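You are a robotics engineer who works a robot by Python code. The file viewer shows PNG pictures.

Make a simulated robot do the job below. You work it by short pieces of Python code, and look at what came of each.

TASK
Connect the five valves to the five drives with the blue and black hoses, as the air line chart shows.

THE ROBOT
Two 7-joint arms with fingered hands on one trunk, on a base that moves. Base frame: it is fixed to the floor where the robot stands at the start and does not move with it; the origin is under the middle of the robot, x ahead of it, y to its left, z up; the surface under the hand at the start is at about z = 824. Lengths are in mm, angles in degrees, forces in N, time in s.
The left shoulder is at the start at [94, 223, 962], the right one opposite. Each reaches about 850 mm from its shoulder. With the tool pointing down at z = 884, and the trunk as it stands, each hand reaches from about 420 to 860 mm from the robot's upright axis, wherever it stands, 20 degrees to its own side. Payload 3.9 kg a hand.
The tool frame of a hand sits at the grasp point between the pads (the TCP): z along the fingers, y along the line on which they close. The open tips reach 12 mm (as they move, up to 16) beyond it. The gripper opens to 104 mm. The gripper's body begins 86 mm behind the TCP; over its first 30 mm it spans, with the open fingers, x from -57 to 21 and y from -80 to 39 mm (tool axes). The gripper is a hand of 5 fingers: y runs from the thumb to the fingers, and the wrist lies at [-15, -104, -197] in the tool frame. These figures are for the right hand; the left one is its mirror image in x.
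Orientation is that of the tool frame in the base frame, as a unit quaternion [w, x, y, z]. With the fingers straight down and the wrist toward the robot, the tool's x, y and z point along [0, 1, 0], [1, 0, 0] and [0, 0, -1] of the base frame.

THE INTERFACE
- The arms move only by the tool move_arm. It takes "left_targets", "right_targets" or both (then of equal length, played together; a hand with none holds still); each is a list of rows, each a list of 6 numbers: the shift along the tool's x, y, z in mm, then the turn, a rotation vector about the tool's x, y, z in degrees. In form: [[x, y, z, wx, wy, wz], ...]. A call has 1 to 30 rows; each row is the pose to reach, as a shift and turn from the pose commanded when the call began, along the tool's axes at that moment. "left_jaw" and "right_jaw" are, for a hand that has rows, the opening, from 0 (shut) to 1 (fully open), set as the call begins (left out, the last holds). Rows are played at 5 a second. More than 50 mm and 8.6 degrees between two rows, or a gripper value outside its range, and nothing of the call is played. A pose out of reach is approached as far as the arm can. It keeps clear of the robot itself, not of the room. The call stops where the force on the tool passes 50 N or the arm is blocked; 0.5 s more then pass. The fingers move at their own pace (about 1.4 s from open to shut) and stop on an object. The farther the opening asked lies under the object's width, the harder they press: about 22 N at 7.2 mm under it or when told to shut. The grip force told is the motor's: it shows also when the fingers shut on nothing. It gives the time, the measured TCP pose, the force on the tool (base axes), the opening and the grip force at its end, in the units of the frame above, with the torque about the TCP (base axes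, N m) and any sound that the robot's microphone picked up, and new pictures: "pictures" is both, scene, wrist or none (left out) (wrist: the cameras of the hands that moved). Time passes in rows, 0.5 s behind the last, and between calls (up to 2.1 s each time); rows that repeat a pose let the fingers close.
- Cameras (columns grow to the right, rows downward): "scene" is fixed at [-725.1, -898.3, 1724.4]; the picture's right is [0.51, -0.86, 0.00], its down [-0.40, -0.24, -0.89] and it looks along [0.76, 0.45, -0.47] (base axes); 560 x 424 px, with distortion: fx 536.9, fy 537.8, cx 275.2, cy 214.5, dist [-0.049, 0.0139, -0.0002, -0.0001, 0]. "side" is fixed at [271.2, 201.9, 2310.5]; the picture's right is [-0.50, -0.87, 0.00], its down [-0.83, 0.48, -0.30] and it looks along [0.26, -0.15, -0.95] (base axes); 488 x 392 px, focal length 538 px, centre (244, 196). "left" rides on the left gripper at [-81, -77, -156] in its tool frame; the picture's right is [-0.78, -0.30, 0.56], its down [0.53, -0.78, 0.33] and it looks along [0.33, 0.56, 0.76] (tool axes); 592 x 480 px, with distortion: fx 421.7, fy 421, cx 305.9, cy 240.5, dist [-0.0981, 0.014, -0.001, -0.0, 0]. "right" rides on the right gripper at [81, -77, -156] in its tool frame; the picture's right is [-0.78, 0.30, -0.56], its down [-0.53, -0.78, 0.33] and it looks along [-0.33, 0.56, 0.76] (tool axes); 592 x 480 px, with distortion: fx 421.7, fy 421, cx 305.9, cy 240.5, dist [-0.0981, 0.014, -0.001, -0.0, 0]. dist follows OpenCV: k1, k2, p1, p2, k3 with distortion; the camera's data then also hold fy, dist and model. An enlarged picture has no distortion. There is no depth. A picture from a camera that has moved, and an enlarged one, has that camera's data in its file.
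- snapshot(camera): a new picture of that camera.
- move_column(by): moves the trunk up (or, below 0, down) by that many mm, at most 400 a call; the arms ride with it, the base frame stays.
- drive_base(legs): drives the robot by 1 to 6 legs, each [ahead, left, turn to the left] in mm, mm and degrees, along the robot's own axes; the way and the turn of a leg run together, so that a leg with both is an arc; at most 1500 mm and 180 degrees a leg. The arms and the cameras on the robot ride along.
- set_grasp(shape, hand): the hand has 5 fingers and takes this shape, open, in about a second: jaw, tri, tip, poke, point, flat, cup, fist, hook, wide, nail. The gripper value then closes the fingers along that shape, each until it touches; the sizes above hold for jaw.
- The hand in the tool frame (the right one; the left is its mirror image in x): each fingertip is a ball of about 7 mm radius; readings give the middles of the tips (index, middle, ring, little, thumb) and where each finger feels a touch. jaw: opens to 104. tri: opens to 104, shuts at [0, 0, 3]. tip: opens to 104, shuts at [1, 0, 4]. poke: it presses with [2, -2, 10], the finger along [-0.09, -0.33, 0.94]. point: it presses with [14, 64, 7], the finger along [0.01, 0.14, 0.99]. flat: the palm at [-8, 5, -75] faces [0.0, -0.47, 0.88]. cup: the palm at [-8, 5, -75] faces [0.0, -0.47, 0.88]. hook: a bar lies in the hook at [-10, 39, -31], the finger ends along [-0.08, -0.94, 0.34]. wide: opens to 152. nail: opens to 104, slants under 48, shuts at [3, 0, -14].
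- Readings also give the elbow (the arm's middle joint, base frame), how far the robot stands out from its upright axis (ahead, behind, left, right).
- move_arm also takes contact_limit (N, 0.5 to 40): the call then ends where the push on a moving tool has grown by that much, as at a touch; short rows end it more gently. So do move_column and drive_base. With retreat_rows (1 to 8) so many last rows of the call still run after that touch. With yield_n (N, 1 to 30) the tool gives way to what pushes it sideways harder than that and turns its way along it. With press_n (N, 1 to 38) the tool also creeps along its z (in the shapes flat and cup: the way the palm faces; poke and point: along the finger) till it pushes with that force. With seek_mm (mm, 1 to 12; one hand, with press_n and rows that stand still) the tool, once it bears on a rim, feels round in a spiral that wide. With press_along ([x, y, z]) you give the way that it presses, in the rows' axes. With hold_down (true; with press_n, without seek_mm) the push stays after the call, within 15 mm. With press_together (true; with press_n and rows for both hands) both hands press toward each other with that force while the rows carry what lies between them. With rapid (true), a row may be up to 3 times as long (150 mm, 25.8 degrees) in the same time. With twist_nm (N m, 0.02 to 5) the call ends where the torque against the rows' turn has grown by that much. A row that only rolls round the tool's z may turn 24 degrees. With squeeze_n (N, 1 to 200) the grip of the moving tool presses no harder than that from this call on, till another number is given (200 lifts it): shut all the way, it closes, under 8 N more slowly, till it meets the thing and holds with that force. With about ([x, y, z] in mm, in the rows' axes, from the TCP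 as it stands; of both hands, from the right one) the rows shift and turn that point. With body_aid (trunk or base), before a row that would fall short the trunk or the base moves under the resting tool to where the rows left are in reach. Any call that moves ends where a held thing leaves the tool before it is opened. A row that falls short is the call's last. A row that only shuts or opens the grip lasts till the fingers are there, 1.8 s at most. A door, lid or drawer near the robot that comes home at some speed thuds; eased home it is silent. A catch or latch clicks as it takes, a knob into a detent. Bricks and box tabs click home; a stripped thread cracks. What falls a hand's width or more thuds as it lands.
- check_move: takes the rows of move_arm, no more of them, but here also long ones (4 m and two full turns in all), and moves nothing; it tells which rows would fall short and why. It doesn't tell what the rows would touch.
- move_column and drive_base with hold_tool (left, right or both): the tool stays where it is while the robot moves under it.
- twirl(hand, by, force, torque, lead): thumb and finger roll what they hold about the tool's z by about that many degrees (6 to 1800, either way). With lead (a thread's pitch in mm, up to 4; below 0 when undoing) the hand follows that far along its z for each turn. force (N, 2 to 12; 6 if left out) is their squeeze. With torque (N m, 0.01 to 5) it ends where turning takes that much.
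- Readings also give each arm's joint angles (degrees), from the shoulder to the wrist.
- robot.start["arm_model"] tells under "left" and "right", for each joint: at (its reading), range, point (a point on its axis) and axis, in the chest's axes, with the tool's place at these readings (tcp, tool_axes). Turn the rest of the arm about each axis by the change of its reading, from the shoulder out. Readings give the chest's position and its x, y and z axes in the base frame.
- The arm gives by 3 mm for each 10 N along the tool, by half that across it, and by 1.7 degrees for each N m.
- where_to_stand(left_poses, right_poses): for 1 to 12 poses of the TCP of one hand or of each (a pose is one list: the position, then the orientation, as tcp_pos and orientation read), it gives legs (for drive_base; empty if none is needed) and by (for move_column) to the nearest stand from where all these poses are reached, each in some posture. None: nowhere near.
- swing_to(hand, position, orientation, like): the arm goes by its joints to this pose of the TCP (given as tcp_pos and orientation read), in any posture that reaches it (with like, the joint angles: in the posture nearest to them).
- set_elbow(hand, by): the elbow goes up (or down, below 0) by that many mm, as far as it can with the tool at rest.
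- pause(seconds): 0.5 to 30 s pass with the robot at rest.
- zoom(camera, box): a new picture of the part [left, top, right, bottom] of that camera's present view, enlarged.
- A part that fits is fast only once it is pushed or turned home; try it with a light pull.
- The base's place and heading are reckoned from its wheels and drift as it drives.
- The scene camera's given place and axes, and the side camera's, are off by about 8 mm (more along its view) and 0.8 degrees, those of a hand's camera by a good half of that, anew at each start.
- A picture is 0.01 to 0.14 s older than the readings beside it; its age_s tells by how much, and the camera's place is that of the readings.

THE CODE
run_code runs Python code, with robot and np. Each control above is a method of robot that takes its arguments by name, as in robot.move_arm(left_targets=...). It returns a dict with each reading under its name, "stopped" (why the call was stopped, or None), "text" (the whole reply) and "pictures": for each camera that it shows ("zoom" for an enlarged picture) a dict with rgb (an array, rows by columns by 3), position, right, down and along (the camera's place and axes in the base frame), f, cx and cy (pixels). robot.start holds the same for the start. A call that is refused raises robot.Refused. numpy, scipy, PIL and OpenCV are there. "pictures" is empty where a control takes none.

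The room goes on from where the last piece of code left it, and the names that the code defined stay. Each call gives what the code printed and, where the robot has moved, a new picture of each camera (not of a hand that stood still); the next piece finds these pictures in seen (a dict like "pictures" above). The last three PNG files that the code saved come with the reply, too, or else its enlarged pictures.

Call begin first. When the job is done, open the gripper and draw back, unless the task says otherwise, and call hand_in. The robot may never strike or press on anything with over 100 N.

Request:
begin()

```text
The code runs in /workdir/runs/start0.
time: 0.0
left_tcp_pos: [562.6, 164.9, 1072.8]
left_orientation: [0.0, 0.707, 0.707, 0.0]
left_force: [0.0, -0.5, -0.2]
left_ft_torque: [-0.01, -0.01, 0.01]
left_opening: 103.6
left_grip_force: 0.0
left_shape: jaw
left_fingertips: [[-5.6, 57.7, 3.2], [10.9, 59.2, 3.8], [27.9, 60.5, -0.3], [43.2, 56.9, -18.8], [-0.2, -58.9, 2.1]]
left_joint angles: [123.1, 29.9, -51.9, 89.0, 69.2, -115.4, 48.3]
left_elbow: [372.0, 372.9, 1052.7]
right_tcp_pos: [488.3, -213.6, 1083.8]
right_orientation: [0.0, 0.708, 0.707, -0.001]
right_force: [0.2, 0.2, -0.3]
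right_ft_torque: [0.03, 0.0, 0.0]
right_opening: 103.8
right_grip_force: 0.1
right_shape: jaw
right_fingertips: [[5.5, 58.1, 1.8], [-10.8, 59.4, 4.1], [-28.4, 59.3, 0.1], [-42.9, 57.7, -18.7], [-0.3, -59.1, 1.6]]
right_joint angles: [131.3, 43.8, -56.8, 101.7, 85.1, -115.3, 54.1]
right_elbow: [315.8, -438.1, 1075.8]
trunk travel left (down, up): [-100.0, 291.0]
robot x, y, heading: [-2.0, 0.3, 0.0]
stands out: [639.0, 446.0, 452.0, 517.0]
chest position: [58.7, -1.3, 973.0]
chest axes: [[0.9545, 0.0001, -0.2983], [0.0, 1.0, 0.0003], [0.2983, -0.0003, 0.9545]]
at 0 s; pictures: scene, right, left, side
```

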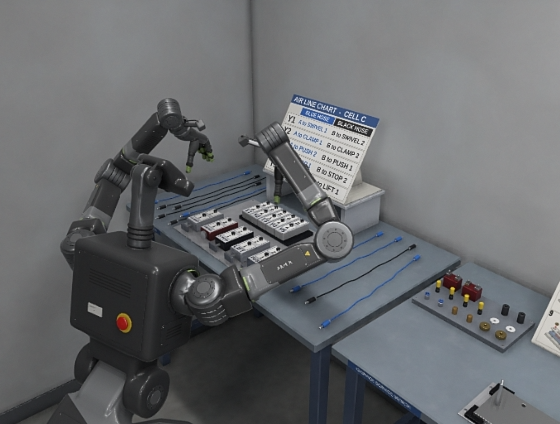

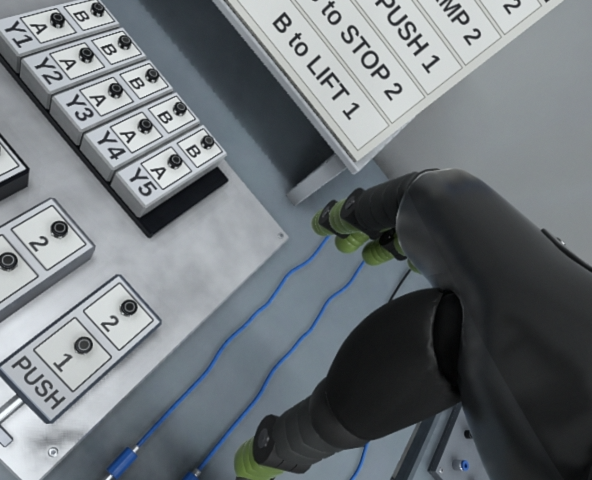

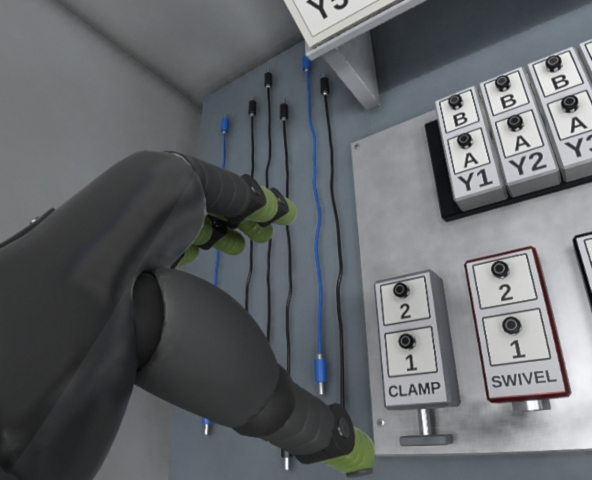

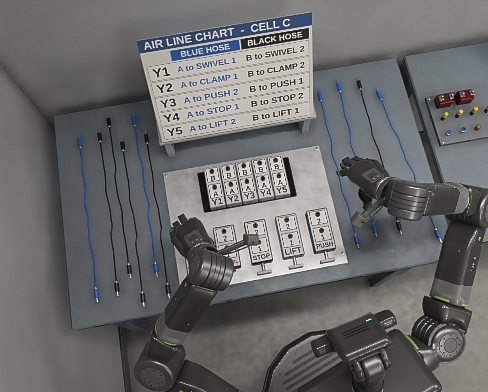

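```python
import json
print({k:(v if k!='pictures' else list(v.keys())) for k,v in robot.start.items() if k not in('text',)})
from PIL import Image
def save(p,name):
    Image.fromarray(np.asarray(p['rgb']).astype(np.uint8)).save(name)
r=robot.zoom(camera='side',box=[125,0,325,160]); save(r['pictures']['zoom'],'z1.png')
print({k:v for k,v in r['pictures']['zoom'].items() if k!='rgb'}, r['pictures']['zoom']['rgb'].shape)
r=robot.zoom(camera='side',box=[160,135,360,295]); save(r['pictures']['zoom'],'z2.png')
r=robot.zoom(camera='side',box=[0,100,250,320]); save(r['pictures']['zoom'],'z3.png')
```

```text
{'stopped': None, 'time': 0.0, 'left_tcp_pos': [562.6, 164.9, 1072.8], 'left_orientation': [0.0, 0.707, 0.707, 0.0], 'left_force': [0.0, -0.5, -0.2], 'left_ft_torque': [-0.01, -0.01, 0.01], 'left_opening': 103.6, 'left_grip_force': 0.0, 'left_shape': 'jaw', 'left_fingertips': [[-5.6, 57.7, 3.2], [10.9, 59.2, 3.8], [27.9, 60.5, -0.3], [43.2, 56.9, -18.8], [-0.2, -58.9, 2.1]], 'left_joint angles': [123.1, 29.9, -51.9, 89.0, 69.2, -115.4, 48.3], 'left_elbow': [372.0, 372.9, 1052.7], 'right_tcp_pos': [488.3, -213.6, 1083.8], 'right_orientation': [0.0, 0.708, 0.707, -0.001], 'right_force': [0.2, 0.2, -0.3], 'right_ft_torque': [0.03, 0.0, 0.0], 'right_opening': 103.8, 'right_grip_force': 0.1, 'right_shape': 'jaw', 'right_fingertips': [[5.5, 58.1, 1.8], [-10.8, 59.4, 4.1], [-28.4, 59.3, 0.1], [-42.9, 57.7, -18.7], [-0.3, -59.1, 1.6]], 'right_joint angles': [131.3, 43.8, -56.8, 101.7, 85.1, -115.3, 54.1], 'right_elbow': [315.8, -438.1, 1075.8], 'trunk travel left (down, up)': [-100.0, 291.0], 'robot x, y, heading': [-2.0, 0.3, 0.0], 'stands out': [639.0, 446.0, 452.0, 517.0], 'chest position': [58.7, -1.3, 973.0], 'chest axes': [[0.9545, 0.0001, -0.2983], [0.0, 1.0, 0.0003], [0.2983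, -0.0003, 0.9545]], 'pictures': ['scene', 'right', 'left', 'side'], 'arm_model': {'left': {'at': [123.08, 29.86, -51.89, 89.03, 69.21, -115.4, 48.27], 'range': [[-66.0, 170.0], [-23.0, 147.0], [-147.0, 147.0], [2.0, 144.0], [-164.0, 164.0], [-115.0, 115.0], [-172.0, 172.0]], 'point': [[37.0, 153.9, -0.1], [37.0, 223.4, -0.1], [108.3, 272.3, 46.6], [274.3, 372.9, 170.3], [289.0, 317.9, 251.1], [289.3, 179.4, 403.1], [334.0, 179.4, 371.1]], 'axis': [[-0.0001, -1.0, 0.0003], [-0.5484, 0.0003, 0.8362], [-0.7253, -0.498, -0.4754], [0.6884, -0.5355, -0.4892], [-0.0014, 0.6736, -0.7391], [-0.4337, -0.6664, -0.6065], [-0.8134, 0.0, 0.5817]], 'slides': [False, False, False, False, False, False, False], 'tcp': [448.0, 164.4, 246.2], 'tool_axes': [[-0.0006, 1.0, -0.0008], [0.9541, 0.0009, 0.2995], [0.2995, -0.0006, -0.9541]]}, 'right': {'at': [131.31, 43.84, -56.83, 101.69, 85.13, -115.35, 54.06], 'range': [[-66.0, 170.0], [-23.0, 147.0], [-147.0, 147.0], [2.0, 144.0], [-164.0, 164.0], [-115.0, 115.0], [-172.0, 172.0]], 'point': [[36.9, -153.2, 0.0], [36.9, -222.7, 0.1], [90.0, -290.8, 47.0], [215.3, -437.5, 172.5], [222.4, -377.8, 251.0], [214.4, -227.3, 390.9], [259.1, -227.4, 358.9]], 'axis': [[-0.0001, -1.0, 0.0003], [0.6625, -0.0003, -0.7491], [0.5402, -0.6926, 0.478], [-0.8384, -0.3944, 0.3761], [-0.0391, 0.7318, 0.6804], [0.4705, -0.5872, 0.6586], [0.8134, -0.0008, -0.5817]], 'slides': [False, False, False, False, False, False, False], 'tcp': [373.1, -212.5, 234.0], 'tool_axes': [[0.0008, 1.0, -0.0002], [0.9541, -0.0008, 0.2995], [0.2995, -0.0004, -0.9541]]}}}
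{'position': array([ 271.2,  201.9, 2310.5]), 'right': array([-0.5004, -0.8658,  0.    ]), 'down': array([-0.8255,  0.4771, -0.3016]), 'along': array([ 0.2611, -0.1509, -0.9534]), 'f': 1314.0, 'cx': 290.4, 'cy': 478.2, 'age_s': 0.052} (392, 488, 3)
at 0 s; pictures: z1.png, z2.png, z3.png
```

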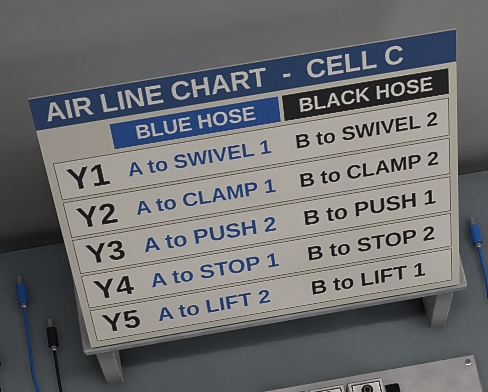

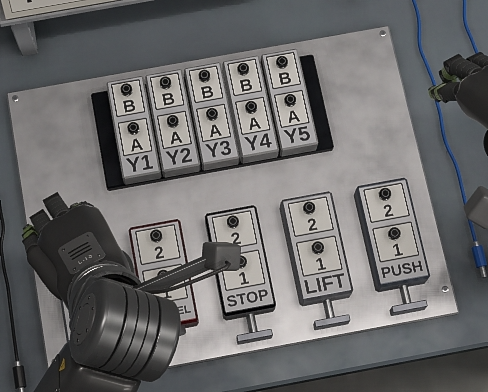

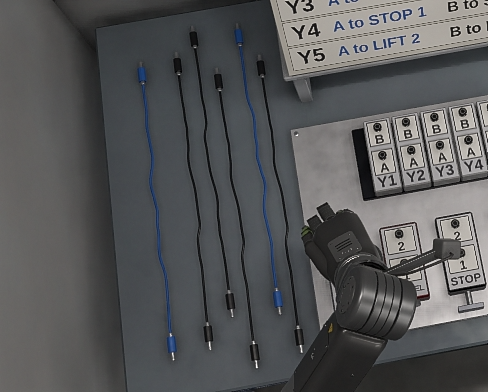

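```python
r=robot.zoom(camera='left',box=[260,330,400,480]); save(r['pictures']['zoom'],'z1.png')
r=robot.zoom(camera='left',box=[360,240,560,420]); save(r['pictures']['zoom'],'z2.png')
r=robot.zoom(camera='side',box=[290,50,470,260]); save(r['pictures']['zoom'],'z3.png')
for c in robot.start['pictures']:
    print(c,{k:v for k,v in robot.start['pictures'][c].items() if k!='rgb'})
```

```text
scene {'position': array([-725.1, -898.3, 1724.4]), 'right': array([ 0.5085, -0.8611,  0.    ]), 'down': array([-0.401 , -0.2368, -0.885 ]), 'along': array([ 0.762 ,  0.45  , -0.4657]), 'f': 536.9, 'cx': 275.2, 'cy': 214.5, 'fy': 537.8, 'dist': array([-0.049 ,  0.0139, -0.0002, -0.0001,  0.    ]), 'model': 'radial', 'age_s': 0.095}
right {'position': array([ 409.7, -132.5, 1239. ]), 'right': array([ 0.2965, -0.7764,  0.5561]), 'down': array([-0.7769, -0.5347, -0.3323]), 'along': array([ 0.5554, -0.3335, -0.7617]), 'f': 421.7, 'cx': 305.9, 'cy': 240.5, 'fy': 421.0, 'dist': array([-0.0981,  0.014 , -0.001 , -0.    ,  0.    ]), 'model': 'radial', 'age_s': 0.023}
left {'position': array([ 484.9,   82.3, 1227.8]), 'right': array([-0.2969, -0.7761, -0.5564]), 'down': array([-0.7785,  0.5342, -0.3297]), 'along': array([ 0.5531,  0.3353, -0.7627]), 'f': 421.7, 'cx': 305.9, 'cy': 240.5, 'fy': 421.0, 'dist': array([-0.0981,  0.014 , -0.001 , -0.    ,  0.    ]), 'model': 'radial', 'age_s': 0.041}
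side {'position': array([ 271.2,  201.9, 2310.5]), 'right': array([-0.5004, -0.8658,  0.    ]), 'down': array([-0.8255,  0.4771, -0.3016]), 'along': array([ 0.2611, -0.1509, -0.9534]), 'f': 538.5, 'cx': 244.0, 'cy': 196.0, 'age_s': 0.052}
at 0 s; pictures: z1.png, z2.png, z3.png
```

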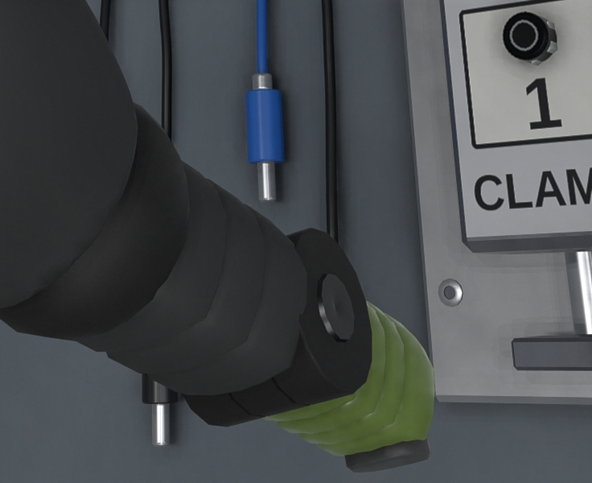

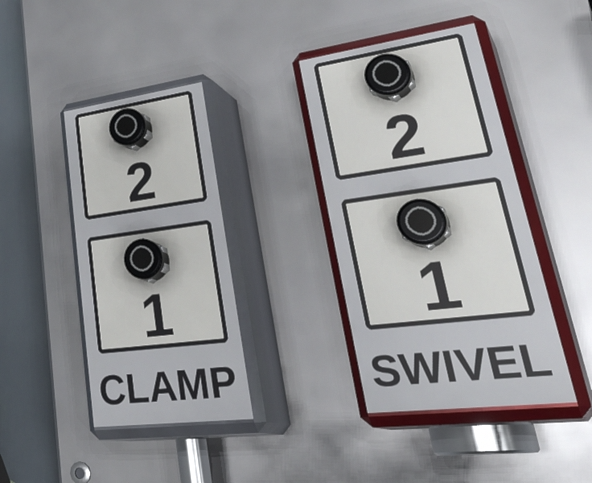

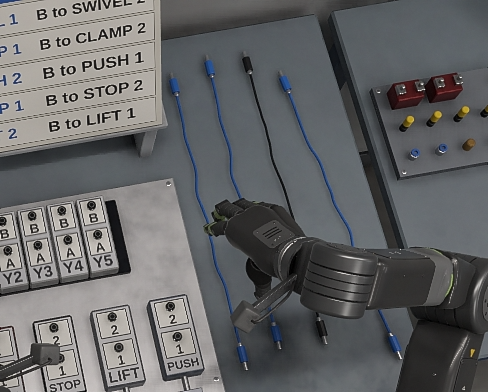

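```python
import cv2
from scipy.spatial.transform import Rotation as Rot, Slerp
np.set_printoptions(precision=1,suppress=True,linewidth=150)
def Kof(p):
    return np.array([[p['f'],0,p['cx']],[0,p.get('fy',p['f']),p['cy']],[0,0,1.]])
def Rc(p):
    M=np.stack([p['right'],p['down'],p['along']],1).astype(float)
    u,s,vt=np.linalg.svd(M); return u@vt
def dist(p): return np.array(p.get('dist',np.zeros(5)),float)
def ray(p,uv):
    n=cv2.undistortPointsIter(np.array(uv,float).reshape(1,1,2),Kof(p),dist(p),None,None,(3,50,1e-9)).ravel()
    d=Rc(p)@np.array([n[0],n[1],1]); return np.array(p['position'],float),d/np.linalg.norm(d)
def onz(p,uv,z):
    o,d=ray(p,uv); return o+d*(z-o[2])/d[2]
def proj(p,X):
    X=np.atleast_2d(np.array(X,float))
    Xc=(X-p['position'])@Rc(p)
    uv,_=cv2.projectPoints(Xc,np.zeros(3),np.zeros(3),Kof(p),dist(p))
    return uv.reshape(-1,2)
def tri(obs):
    A=np.zeros((3,3));b=np.zeros(3);rs=[]
    for p,uv in obs:
        o,d=ray(p,uv);M=np.eye(3)-np.outer(d,d);A+=M;b+=M@o;rs.append((o,M))
    X=np.linalg.solve(A,b)
    return X,[round(float(np.linalg.norm(M@(X-o))),2) for o,M in rs]
def q2R(q): return Rot.from_quat([q[1],q[2],q[3],q[0]]).as_matrix()
def R2q(R):
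    q=Rot.from_matrix(R).as_quat(); return [float(q[3]),float(q[0]),float(q[1]),float(q[2])]
S0=robot.start['pictures']
def z2s(uv,box,W=488): # zoom px -> side px
    s=(box[2]-box[0])/W; return (box[0]+uv[0]*s, box[1]+uv[1]*s)
b2=[160,135,360,295]
pts={'Y1B':((455,101),z2s((127,90),b2),None),'Y1A':((464,140),z2s((133,128),b2),None),'Y2A':((515,122),z2s((173,120),b2),None),'Y3A':((569,103),z2s((211,113),b2),(115,90)),'Y3B':((553,63),z2s((204,75),b2),(152,75)),
'Y5A':(None,z2s((290,99),b2),(175,161)),'Y5B':(None,z2s((282,61),b2),(208,142)),'SW2':((499,269),z2s((156,234),b2),None),'PU1':(None,z2s((394,228),b2),(83,345)),'PU2':(None,z2s((386,193),b2),(129,307))}
for k,(l,s,r_) in pts.items():
    o=[(S0['side'],s)]
    if l:o.append((S0['left'],l))
    if r_:o.append((S0['right'],r_))
    print(k,*tri(o))
b3=[0,100,250,320]
for uv in [(141,73),(178,66),(194,40),(219,82),(239,38),(261,69),(171,342),(209,334),(230,300),(254,351),(278,298),(299,335)]:
    print(uv,onz(S0['side'],z2s(uv,[0,100,250,320]),830))
for uv in [(224,124),(252,107),(268,79),(284,111),(307,64),(324,86),(320,368),(207,424),(287,457)]:
    print(uv,onz(S0['left'],uv,830))
for uv in [(356,145),(381,423)]: print('plate',onz(S0['left'],uv,830))
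print('plate',onz(S0['right'],(281,237),830),onz(S0['right'],(54,452),830))
for uv in [(174,84),(209,68),(246,64),(283,83),(240,352),(277,334),(320,326),(394,342)]:
    print(uv,onz(S0['side'],z2s(uv,[290,50,470,260]),830))
```

```text
Y1B [766.7  25.6 889.7] [6.45, 6.45]
Y1A [721.8  41.9 891.7] [6.1, 6.1]
Y2A [712.7  -3.6 880.2] [6.62, 6.62]
Y3A [696.4 -44.5 878.9] [7.79, 5.3, 5.29]
Y3B [741.6 -60.6 878.4] [8.16, 5.51, 5.16]
Y5A [ 660.5 -132.5  887. ] [6.39, 6.39]
Y5B [ 707.2 -149.2  882.5] [6.56, 6.56]
SW2 [586.5  81.7 941.6] [4.29, 4.29]
PU1 [ 463.4 -144.8  942.7] [4.01, 4.01]
PU2 [ 503.9 -160.9  925.1] [4.38, 4.38]
(141, 73) [1092.3  319.8  830. ]
(178, 66) [1074.5  265.9  830. ]
(194, 40) [1101.9  225.8  830. ]
(219, 82) [1019.1  223.   830. ]
(239, 38) [1070.2  164.1  830. ]
(261, 69) [1006.4  157.9  830. ]
(171, 342) [694.1 455.2 830. ]
(209, 334) [677.5 403.8 830. ]
(230, 300) [706.6 356.7 830. ]
(254, 351) [624.1 359.4 830. ]
(278, 298) [674.9 296.  830. ]
(299, 335) [612.6 294.2 830. ]
(224, 124) [1072.4  322.   830. ]
(252, 107) [1056.6  262.   830. ]
(268, 79) [1086.7  217.4  830. ]
(284, 111) [995.4 214.8 830. ]
(307, 64) [1048.7  149.7  830. ]
(324, 86) [981.5 144.  830. ]
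(320, 368) [622.4 295.3 830. ]
(207, 424) [626.4 472.2 830. ]
(287, 457) [552.5 367.6 830. ]
plate [851.7 146.  830. ]
plate [545.3 251.9 830. ]
plate [ 690.9 -278.8  830. ] [ 393.8 -172.2  830. ]
(174, 84) [ 829.2 -514.1  830. ]
(209, 68) [ 826.3 -560.2  830. ]
(246, 64) [ 809.4 -599.8  830. ]
(283, 83) [ 768.  -622.5  830. ]
(240, 352) [ 523.4 -396.2  830. ]
(277, 334) [ 520.5 -442.4  830. ]
(320, 326) [ 504.8 -487.8  830. ]
(394, 342) [ 449.9 -546.1  830. ]
at 0 s; pictures: none, as the robot has not moved
```

```python
import time
sd,sc=S0['side'],S0['scene']
print('chart TL',*tri([(sd,(137,41)),(sc,(293,95))]))
print('chart TR',*tri([(sd,(312,12)),(sc,(379,119))]))
print('chart BR',*tri([(sd,(315,114)),(sc,(345,202)),(S0['right'],(355,170))]))
print('chart BL',*tri([(sd,(159,143)),(S0['left'],(308,55))]))
for n,uv in [('FL',(72,329)),('BL',(53,114)),('BR',(392,62)),('mid front',(300,293))]: print(n,onz(sd,uv,824))
print('FR',onz(sc,(314,349),824),'BR',onz(sc,(461,258),824))
for uv in [(79,121),(100,137),(109,122),(123,146),(134,121),(147,138),(96,293),(117,288),(129,269),(142,297),(156,267)]:
    print(uv,onz(sd,uv,830))
r=robot.zoom(camera='scene',box=[130,80,430,310]); save(r['pictures']['zoom'],'z1.png')
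r=robot.zoom(camera='scene',box=[0,200,300,424]); save(r['pictures']['zoom'],'z2.png')
r=robot.zoom(camera='scene',box=[170,185,320,290]); save(r['pictures']['zoom'],'z3.png')
```

```text
chart TL [1041.6   57.6 1183.4] [8.85, 8.85]
chart TR [ 892.  -342.5 1197.2] [9.93, 9.93]
chart BR [ 751.5 -296.7  940.4] [10.84, 3.7, 7.64]
chart BL [889.  117.6 952.5] [5.86, 5.86]
FL [585.1 554.  824. ]
BL [1195.5  338.7  824. ]
BR [ 828.  -657.1  824. ]
mid front [360.3 -26.7 824. ]
FR [ 189.  -468.7  824. ] BR [ 792.6 -679.2  824. ]
(79, 121) [1131.2  279.8  830. ]
(100, 137) [1051.9  247.5  830. ]
(109, 122) [1082.9  202.8  830. ]
(123, 146) [991.4 200.8 830. ]
(134, 121) [1048.1  136.1  830. ]
(147, 138) [978.8 127.4 830. ]
(96, 293) [638.4 456.  830. ]
(117, 288) [622.  400.5 830. ]
(129, 269) [652.5 348.8 830. ]
(142, 297) [565.9 352.2 830. ]
(156, 267) [620.1 281.6 830. ]
at 0 s; pictures: z1.png, z2.png, z3.png
```

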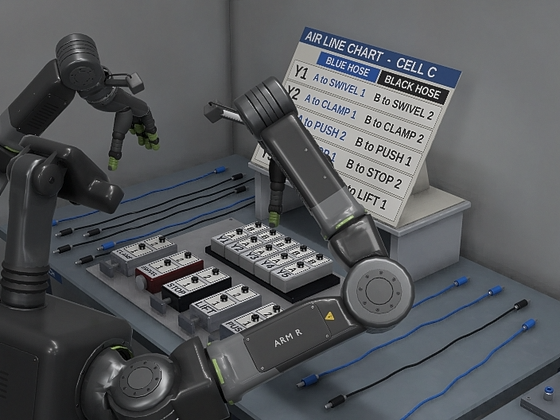

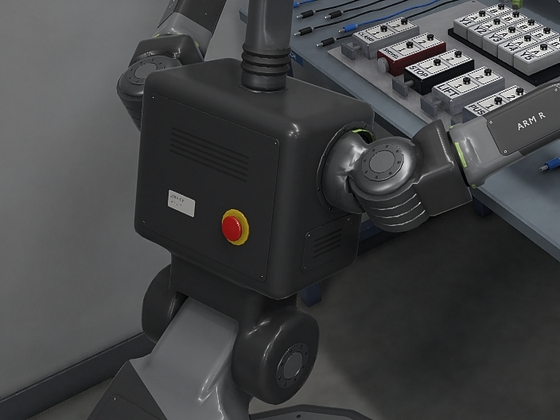

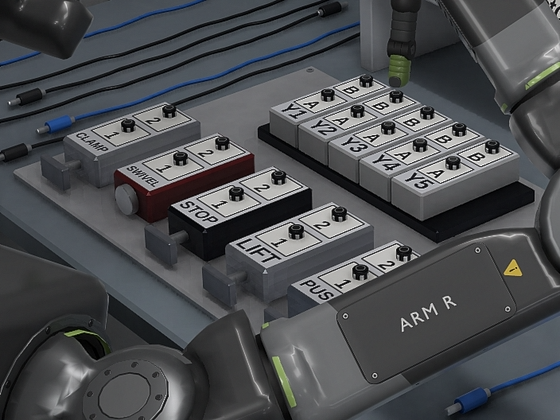

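```python
th0=np.radians(-19.7)
def Rz(a): 
    a=np.radians(a); return np.array([[np.cos(a),-np.sin(a),0],[np.sin(a),np.cos(a),0],[0,0,1]])
T=Rz(-19.7)   # table frame axes in base
def tb(X): return np.array(X)@T
def bt(U): return np.array(U)@T.T
for uv in [(10,418),(70,395)]: print('wall-floor',tb(onz(sc,uv,0)))
print('wall-floor side',tb(onz(sd,(120,340),0)),tb(onz(sd,(127,390),0)))
for X in [[585,554,824],[1195,339,824],[828,-657,824],[360,-27,824],[189,-469,824],[1041,58,1183],[892,-342,1197],[751,-297,940],[889,118,952],[766,25,880],[721,42,880],[660,-132,880]]: print(tb(X))
ST=dict(robot.start)
def upd(r):
    for k,v in r.items():
        if k not in('pictures',): ST[k]=v
    return r
def pose(h): return np.array(ST[h+'_tcp_pos'],float),q2R(ST[h+'_orientation'])
r=upd(robot.set_grasp(shape='tip',hand='left')); print(r['text'])
r=upd(robot.set_grasp(shape='tri',hand='right')); print(r['right_fingertips'])
for j in [0.5,0.3,0.2,0.1,0.0]:
    r=upd(robot.move_arm(left_targets=[[0]*6]*3,right_targets=[[0]*6]*3,left_jaw=j,right_jaw=j))
    print(j,r['left_opening'],r['left_fingertips'],'\n   ',r['right_opening'],r['right_fingertips'])
r=robot.zoom(camera='scene',box=[140,85,310,215]); save(r['pictures']['zoom'],'z1.png')
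```

```text
wall-floor [-242.   756.9    0. ]
wall-floor [ -3.9 723.7  -0. ]
wall-floor side [382. 769.   0.] [182.3 762.8   0. ]
[364.  718.8 824. ]
[1010.8  722.   824. ]
[1001.  -339.4  824. ]
[348.   95.9 824. ]
[ 336.  -377.8  824. ]
[ 960.5  405.5 1183. ]
[ 955.1  -21.3 1197. ]
[807.2 -26.5 940. ]
[797.2 410.8 952. ]
[712.7 281.8 880. ]
[664.6 282.6 880. ]
[665.9  98.2 880. ]
time: 0.9
left_tcp_pos: [562.3, 164.9, 1072.8]
left_orientation: [-0.001, 0.706, 0.708, -0.001]
left_force: [0.2, 0.0, 0.6]
left_ft_torque: [0.01, 0.01, 0.01]
left_opening: 103.1
left_grip_force: 0.2
left_shape: tip
left_fingertips: [[-0.9, 58.0, 2.9], [8.7, -4.5, -42.1], [25.0, -7.3, -51.9], [36.5, -9.7, -56.2], [-0.2, -58.9, 2.1]]
left_joint angles: [123.1, 29.8, -51.9, 89.0, 69.2, -115.5, 48.3]
left_elbow: [373.4, 372.9, 1051.6]
right_tcp_pos: [488.1, -213.6, 1083.6]
right_orientation: [-0.001, 0.708, 0.707, -0.002]
right_force: [0.0, -1.7, -0.5]
right_ft_torque: [-0.01, 0.04, -0.01]
right_opening: 103.8
right_grip_force: 0.0
right_shape: jaw
right_fingertips: [[5.5, 58.1, 1.8], [-10.8, 59.4, 4.1], [-28.4, 59.3, 0.1], [-42.9, 57.7, -18.7], [-0.3, -59.1, 1.6]]
right_joint angles: [131.3, 43.9, -56.8, 101.7, 85.2, -115.4, 54.1]
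right_elbow: [315.8, -438.1, 1075.8]
trunk travel left (down, up): [-100.0, 291.0]
robot x, y, heading: [-2.0, 0.3, 0.0]
stands out: [630.0, 446.0, 452.0, 517.0]
chest position: [58.7, -1.3, 973.0]
chest axes: [[0.9545, 0.0001, -0.2983], [0.0, 1.0, 0.0003], [0.2983, -0.0003, 0.9545]]
[[9.2, 58.0, 3.2], [-9.1, 58.7, 4.1], [-24.6, -8.0, -49.8], [-37.2, -9.1, -56.6], [-0.3, -59.1, 1.6]]
0.5 51.6 [[0.4, 33.3, 3.6], [9.5, -3.7, -46.6], [25.0, -7.7, -54.2], [35.9, -7.8, -62.1], [-0.2, -34.0, 3.0]] 
    51.8 [[7.7, 33.2, 4.3], [-9.1, 32.6, 4.3], [-24.5, -7.1, -55.2], [-35.6, -7.8, -62.6], [0.2, -34.2, 2.9]]
0.3 30.8 [[0.1, 23.0, 4.0], [9.5, -3.7, -46.6], [25.0, -7.7, -54.2], [35.9, -7.8, -62.1], [0.1, -24.5, 3.1]] 
    30.1 [[7.7, 23.9, 3.8], [-8.7, 21.3, 3.1], [-24.5, -7.1, -55.2], [-35.6, -7.8, -62.6], [0.2, -23.7, 2.5]]
0.2 20.0 [[-0.1, 17.0, 4.2], [9.5, -3.7, -46.6], [25.0, -7.7, -54.2], [37.0, -8.0, -62.5], [0.6, -18.5, 2.6]] 
    20.6 [[9.5, 17.1, 4.0], [-9.1, 18.0, 4.0], [-24.5, -7.1, -55.2], [-37.1, -8.2, -61.9], [0.0, -18.3, 2.4]]
0.1 6.7 [[-1.1, 12.4, 4.3], [9.5, -3.7, -46.6], [24.7, -8.2, -57.2], [37.0, -8.0, -62.5], [-0.8, -13.6, 3.7]] 
    8.7 [[9.0, 11.4, 4.1], [-9.1, 12.1, 4.3], [-25.0, -7.2, -55.2], [-37.0, -8.1, -62.3], [-0.1, -13.2, 3.1]]
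0.0 0.3 [[-2.5, 3.1, 4.4], [9.5, -3.3, -53.8], [23.6, -7.1, -60.7], [35.9, -7.1, -66.8], [3.7, -3.6, 3.5]] 
    0.0 [[8.1, 1.2, 2.8], [-10.5, 0.5, 1.2], [-24.7, -7.8, -61.3], [-35.3, -6.9, -67.0], [-0.5, 5.0, -0.9]]
at 11 s; pictures: scene, right, left, side, z1.png
```

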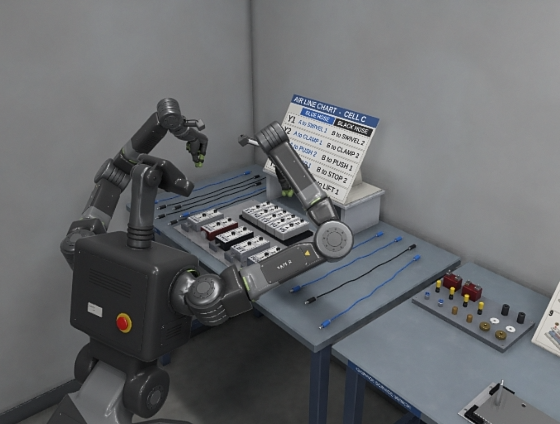

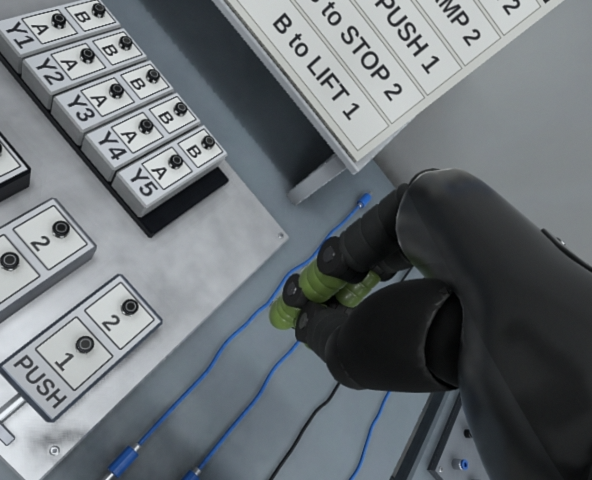

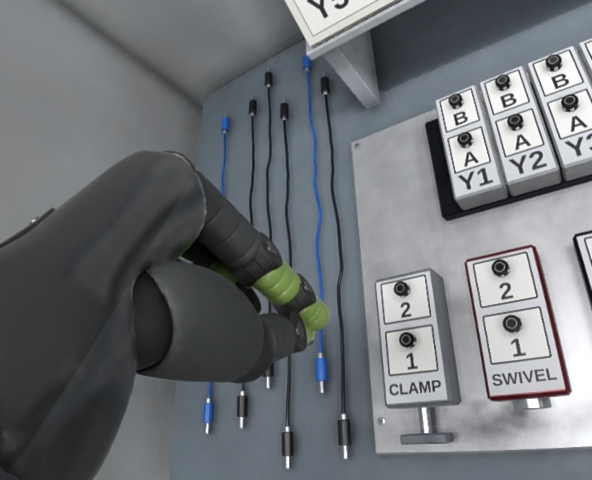

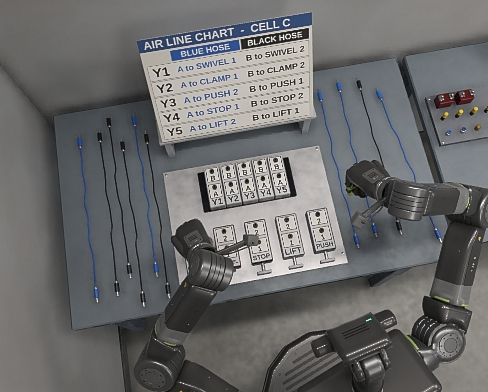

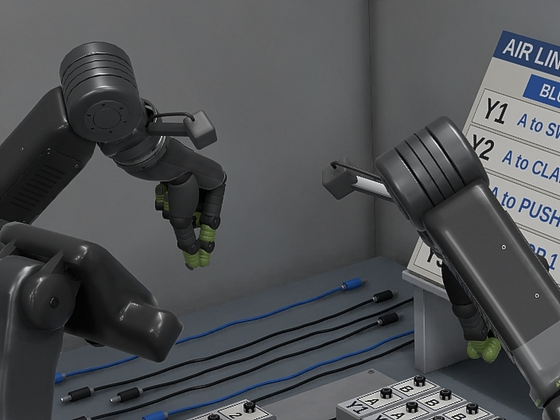

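```python
r=upd(robot.move_arm(left_targets=[[0]*6]*3,right_targets=[[0]*6]*3,left_jaw=0.4,right_jaw=0.4))
AM=robot.start['arm_model']
def fk_chest(h,q):
    m=AM[h]; Rt=np.eye(3); t=np.zeros(3); P=[];A=[]
    for i in range(7):
        a=np.array(m['axis'][i]);a/=np.linalg.norm(a);p=np.array(m['point'][i])
        P.append(Rt@p+t);A.append(Rt@a)
        Ri=Rot.from_rotvec(a*np.radians(q[i]-m['at'][i])).as_matrix()
        t=Rt@(p-Ri@p)+t; Rt=Rt@Ri
    return Rt@np.array(m['tcp'])+t, Rt@np.array(m['tool_axes']).T, np.array(P),np.array(A)
def chest(): return np.array(ST['chest position'],float),np.array(ST['chest axes'],float).T
def fk(h,q,ch=None):
    cp,cR=ch or chest(); p,R,P,A=fk_chest(h,q)
    return cp+cR@p,cR@R,cp+P@cR.T,A@cR.T
CH=[]
def rep():
    print('chest',ST['chest position'],ST['chest axes'][0],'travel',ST['trunk travel left (down, up)'],'base',ST['robot x, y, heading'],ST['stands out'])
    for h in('left','right'):
        print(h,ST[h+'_tcp_pos'],'fk',fk(h,ST[h+'_joint angles'])[0],'q',ST[h+'_joint angles'],'elb',ST[h+'_elbow'])
rep();CH.append(chest())
for i in range(2):
    r=upd(robot.move_column(by=100)); print(r['stopped']); rep(); CH.append(chest())
```

```text
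chest [58.7, -1.3, 973.0] [0.9545, 0.0001, -0.2983] travel [-100.0, 291.0] base [-2.0, 0.3, 0.0] [612.0, 446.0, 453.0, 517.0]
left [562.3, 164.6, 1071.7] fk [ 558.9  163.9 1075.4] q [123.2, 29.9, -51.8, 89.0, 69.3, -115.6, 48.2] elb [373.2, 374.4, 1058.5]
right [486.0, -212.2, 1084.2] fk [ 483.7 -213.6 1086.2] q [131.5, 43.7, -56.8, 101.5, 85.3, -115.6, 54.2] elb [317.2, -437.7, 1072.5]
None
chest [9.9, 0.5, 1086.3] [0.9915, 0.0, -0.1302] travel [-200.0, 191.0] base [-2.0, 0.3, 0.0] [614.0, 413.0, 423.0, 500.0]
left [563.1, 162.9, 1171.8] fk [ 560.2  165.2 1173. ] q [105.6, 24.1, -44.4, 82.1, 56.2, -114.9, 39.6] elb [349.2, 341.9, 1141.0]
right [487.3, -212.7, 1181.6] fk [ 485.2 -211.2 1183.7] q [112.7, 39.5, -51.7, 96.8, 74.7, -115.2, 48.1] elb [298.5, -417.4, 1165.2]
None
chest [-18.4, -1.9, 1183.1] [0.9994, 0.0, -0.036] travel [-300.0, 91.0] base [-2.0, 0.3, 0.0] [613.0, 368.0, 395.0, 486.0]
left [562.9, 163.8, 1271.3] fk [ 558.7  162.9 1273.4] q [98.0, 18.8, -38.4, 75.1, 47.0, -115.1, 32.4] elb [329.4, 315.3, 1233.2]
right [487.9, -211.8, 1283.1] fk [ 483.5 -213.7 1284.4] q [104.7, 36.2, -48.9, 91.6, 69.2, -115.1, 43.6] elb [283.1, -404.0, 1253.6]
at 19 s; pictures: scene, right, left, side
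```

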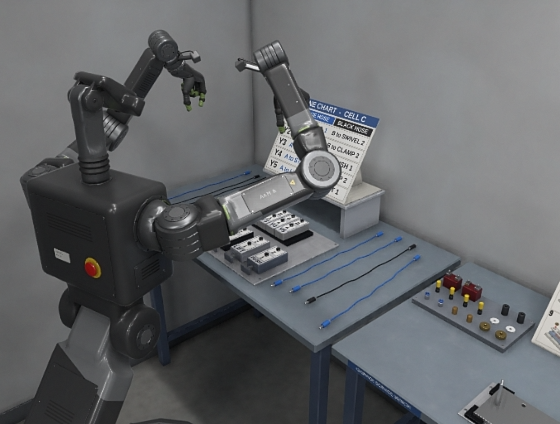

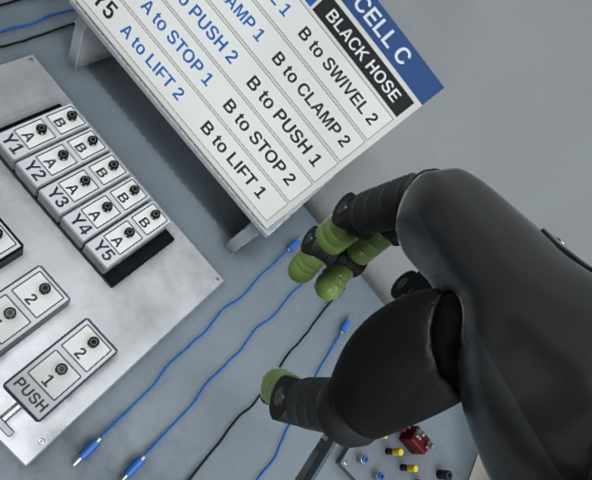

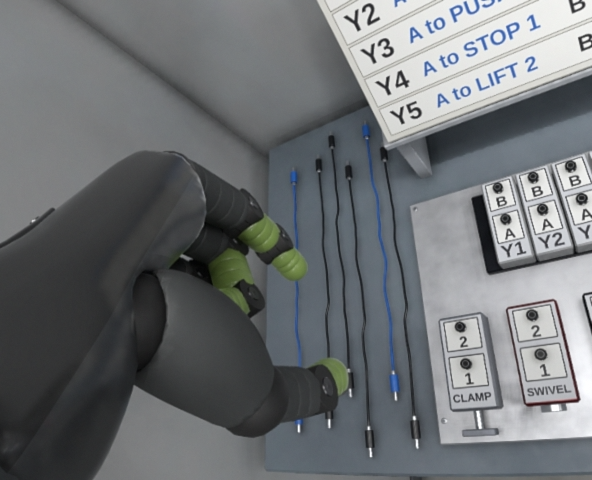

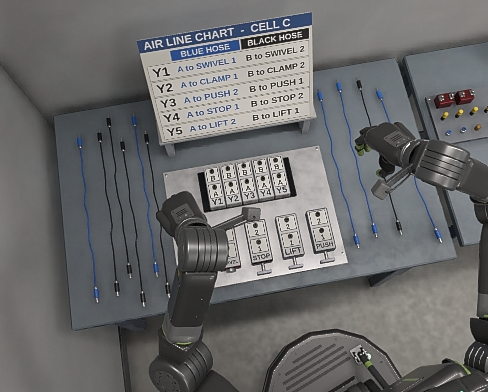

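```python
def ik(h,p,R,q0,ch=None,it=60,margin=3):
    q=np.array(q0,float); rg=np.array(AM[h]['range']); lo,hi=rg[:,0]+margin,rg[:,1]-margin
    q=np.clip(q,lo,hi)
    for k in range(it):
        pp,RR,P,A=fk(h,q,ch)
        e=np.r_[p-pp,200*Rot.from_matrix(R@RR.T).as_rotvec()]
        if np.linalg.norm(e)<0.5: break
        J=np.vstack([np.cross(A,pp-P).T,200*A.T])
        free=np.ones(7,bool)
        for _ in range(3):
            Jf=J*free; dq=Jf.T@np.linalg.solve(Jf@Jf.T+100*np.eye(6),e)
            bad=((q<=lo)&(dq<0))|((q>=hi)&(dq>0))
            if not (bad&free).any():break
            free&=~bad
        dq=np.degrees(dq); m=np.abs(dq).max()
        if m>20:dq*=20/m
        q=np.clip(q+dq,lo,hi)
    return q,np.linalg.norm(e),P
rng=np.random.default_rng(0)
def ikbest(h,p,R,ch=None,n=8):
    rg=np.array(AM[h]['range']);best=None
    for s in range(n):
        q0=np.array([60,30,-40,70,40,-60,30.]) if s==0 else rg[:,0]+(rg[:,1]-rg[:,0])*rng.uniform(.15,.85,7)
        q,e,P=ik(h,p,R,q0,ch,it=40)
        if e<1 and P[3][2]>930:
            m=np.minimum(q-rg[:,0],rg[:,1]-q).min()
            if best is None or m>best[0]: best=(m,q,P)
            if m>15:break
    return best
def Ry(a):
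    a=np.radians(a); return np.array([[np.cos(a),0,np.sin(a)],[0,1,0],[-np.sin(a),0,np.cos(a)]])
Rdown=np.array([[0,1,0],[1,0,0],[0,0,-1.]]).T
def ori(h,yaw,tilt):
    # yaw: heading of tool y; tilt>0: little finger down (index up)
    s=1 if h=='right' else -1
    return Rz(yaw)@Rdown@Ry(s*tilt)
print(ori('right',0,45)[:,2],ori('left',0,45)[:,2])
t0=time.time()
ch=CH[2]
# robot squared at v=190,u=50 : positions relative
for name,p,tilt in [('portY3B',[660,0,895],25),('portY3B',[660,0,895],45),('PUSH1',[450,-170,895],25),('CLAMP1',[450,170,895],25),('near R1',[380,-260,830],0),('near R4',[380,-440,830],0),('near R1',[380,-260,830],-40)]:
    s=''
    for yaw in range(-120,181,30):
        b=ikbest('right',np.array(p,float),ori('right',yaw,tilt),ch,n=5)
        s+=f' {yaw}:'+('--' if b is None else f'{b[0]:.0f}')
    print(name,tilt,s)
print(time.time()-t0)
```

```text
[ 0.   0.7 -0.7] [ 0.  -0.7 -0.7]
portY3B 25  -120:-- -90:-- -60:14 -30:24 0:30 30:25 60:-- 90:-- 120:-- 150:-- 180:--
portY3B 45  -120:-- -90:3 -60:16 -30:28 0:33 30:-- 60:-- 90:-- 120:-- 150:-- 180:--
PUSH1 25  -120:-- -90:-- -60:20 -30:16 0:24 30:39 60:35 90:21 120:3 150:4 180:12
CLAMP1 25  -120:-- -90:-- -60:-- -30:9 0:20 30:24 60:21 90:11 120:-- 150:-- 180:--
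near R1 0  -120:-- -90:6 -60:3 -30:14 0:14 30:20 60:31 90:43 120:22 150:6 180:3
near R4 0  -120:6 -90:17 -60:23 -30:24 0:30 30:41 60:49 90:30 120:14 150:24 180:10
near R1 -40  -120:4 -90:4 -60:14 -30:4 0:4 30:11 60:12 90:22 120:38 150:25 180:4
6.10709023475647
at 19 s; pictures: none, as the robot has not moved
```

```python
r=upd(robot.drive_base(legs=[[0,0,-19.7],[40,170,0]])); print(r['stopped']); rep()
```

```text
None
chest [76.5, 148.8, 1182.9] [0.942, -0.3339, -0.0354] travel [-297.0, 94.0] base [94.8, 145.7, -19.6] [612.0, 368.0, 395.0, 486.0]
left [678.5, 110.3, 1273.2] fk [ 675.3  111.4 1274.2] q [98.1, 18.8, -38.4, 75.0, 47.1, -115.1, 32.3] elb [512.2, 330.6, 1231.6]
right [480.9, -219.1, 1283.4] fk [ 478.1 -218.3 1285.6] q [104.8, 36.2, -48.8, 91.6, 69.3, -115.2, 43.6] elb [225.7, -334.5, 1253.9]
at 22 s; pictures: scene, right, left, side
```

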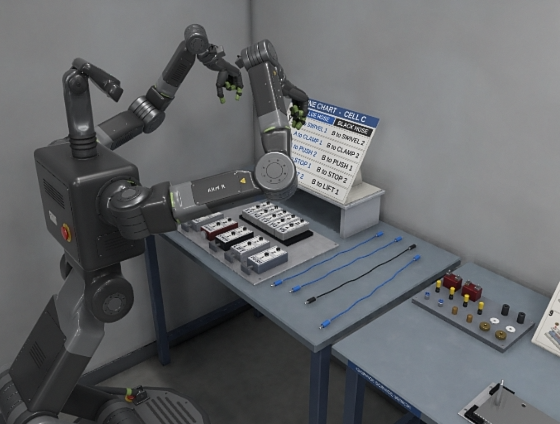

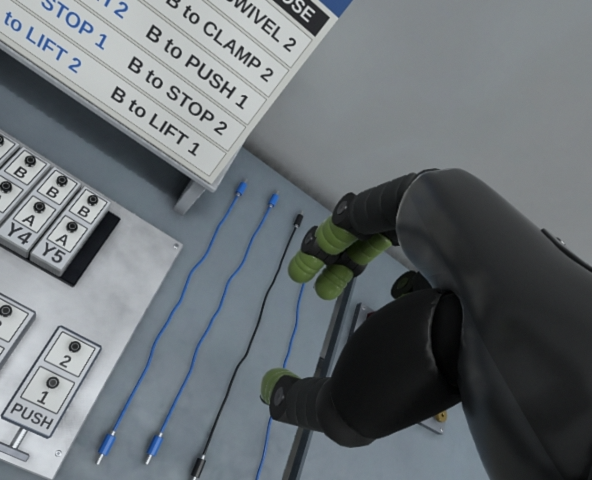

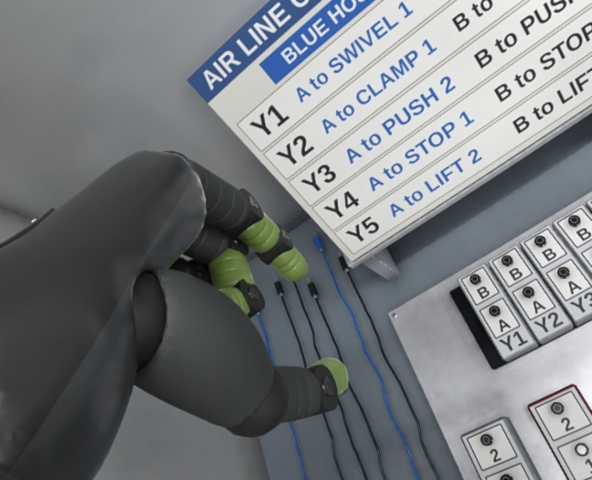

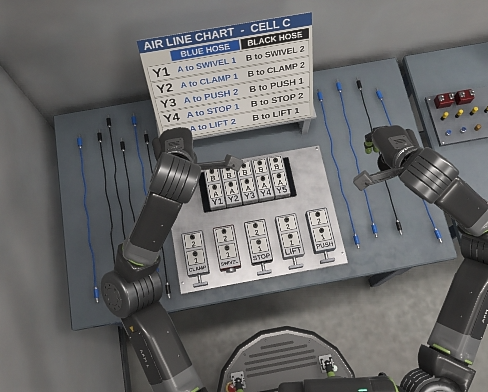

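```python
def pose(h): return tb(ST[h+'_tcp_pos']), T.T@q2R(ST[h+'_orientation'])
def chestT():
    cp,cR=chest(); return tb(cp),T.T@cR
def force(h): return tb(ST[h+'_force'])
def toT(p,h=None):
    q=dict(p); 
    for k in('position','right','down','along'): q[k]=tb(p[k])
    q['rgb']=np.asarray(p['rgb']).astype(np.uint8)
    return q
def rows_between(p0,R0,way,step=30,rstep=6):
    rows=[];pa,Ra=p0,R0
    for pb,Rb in way:
        pb=np.array(pb,float); rv=Rot.from_matrix(Ra.T@Rb).as_rotvec()
        n=max(1,int(np.ceil(max(np.linalg.norm(pb-pa)/step,np.degrees(np.linalg.norm(rv))/rstep))))
        for i in range(1,n+1):
            rows.append((pa+(pb-pa)*i/n, Ra@Rot.from_rotvec(rv*i/n).as_matrix()))
        pa,Ra=pb,Rb
    return rows
def rel(p0,R0,rows):
    return [[float(x) for x in np.r_[R0.T@(p-p0),np.degrees(Rot.from_matrix(R0.T@R).as_rotvec())]] for p,R in rows]
def path(h,way,step=30,rstep=6,jaw=None,hold=0,**kw):
    p0,R0=pose(h); rows=rows_between(p0,R0,way,step,rstep); rows+= [rows[-1]]*hold
    while rows:
        part,rows=rows[:30],rows[30:]
        a={h+'_targets':rel(p0,R0,part)}
        if jaw is not None:a[h+'_jaw']=jaw; jaw=None
        r=upd(robot.move_arm(**a,**kw))
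        if r['stopped']: print('STOPPED',r['stopped']); break
        p0,R0=part[-1]
    p,R=pose(h); e=np.linalg.norm(p-way[-1][0]); ea=np.degrees(np.linalg.norm(Rot.from_matrix(R.T@way[-1][1]).as_rotvec()))
    if (e>3 or ea>1.5) and not r['stopped']: print('off target',h,round(e,1),round(ea,1),p)
    return r
def go(h,p,R=None,**kw):
    return path(h,[(np.array(p,float),pose(h)[1] if R is None else R)],**kw)
def chk(h,way):
    p0,R0=pose(h); r=robot.check_move(**{h+'_targets':rel(p0,R0,[(np.array(p,float),R) for p,R in way])}); return r['text']
def snap(c):
    r=robot.snapshot(camera=c); p=toT(r['pictures'][c]); p['cam']=c
    if c in('left','right'): p['tool']=pose(c)
    return p
def zoom(c,box):
    r=robot.zoom(camera=c,box=[float(b) for b in box]); p=toT(r['pictures']['zoom']); p['cam']=c
    if c in('left','right'): p['tool']=pose(c)
    return p
def st(h):
    p,R=pose(h); print(h,p,'F',force(h),'open',ST[h+'_opening'],'grip',ST[h+'_grip_force'],'q',ST[h+'_joint angles'],'elb',tb(ST[h+'_elbow']))
st('left');st('right')
print(chk('right',[([520,0,1050],ori('right',0,30))]))
print(robot.snapshot(camera='side').keys())
```

```text
left [ 601.6  332.6 1273.2] F [-0.  -0.5  0.4] open 40.1 grip 0.1 q [98.1, 18.8, -38.4, 75.0, 47.1, -115.1, 32.3] elb [ 370.8  483.9 1231.6]
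right [ 526.6  -44.2 1283.4] F [-0.1 -0.  -0.1] open 39.9 grip 0.0 q [104.8, 36.2, -48.8, 91.6, 69.3, -115.2, 43.6] elb [ 325.2 -238.8 1253.9]
every row is in reach
right fingertips at the last pose, as now bent (base frame): [[520.0, -178.0, 1050.0], [515.0, -192.0, 1042.0], [467.0, -221.0, 1086.0], [462.0, -233.0, 1086.0], [465.0, -166.0, 1047.0]]
dict_keys(['stopped', 'text', 'taken', 'pictures'])
at 22 s; pictures: scene, side
```

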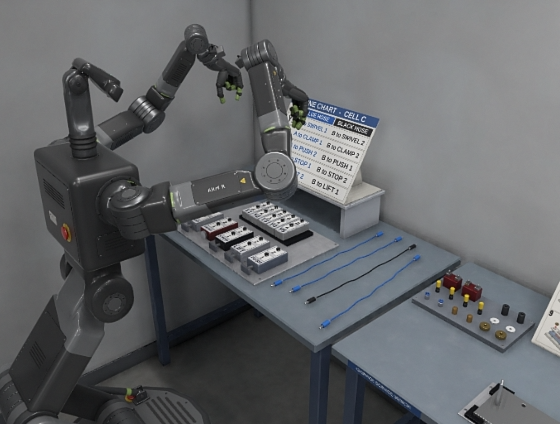

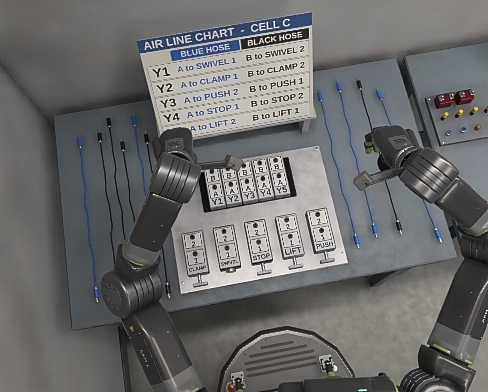

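```python
go('left',[480,470,1180],ori('left',0,0))
go('right',[570,70,1030],ori('right',0,25))
st('left');st('right'); print(ST['chest position'])
VR=[snap('right')]
sd=snap('side')
z=zoom('side',[165,140,355,293]); save(z,'z1.png'); ZS0=z
```

```text
left [ 480.2  471.  1178.7] F [-0.8  1.2  0.4] open 39.9 grip 0.1 q [93.5, 62.3, -51.0, 112.2, 77.6, -101.8, 43.1] elb [ 225.5  676.4 1194.4]
right [ 571.2   68.8 1029.2] F [-0.3  0.8  0.1] open 39.9 grip 0.1 q [74.9, 43.5, -62.4, 107.6, 60.1, -70.4, 68.4] elb [ 301.9 -269.3 1112.3]
[77.0, 149.7, 1176.6]
at 27 s; pictures: scene, right, left, side, z1.png
```

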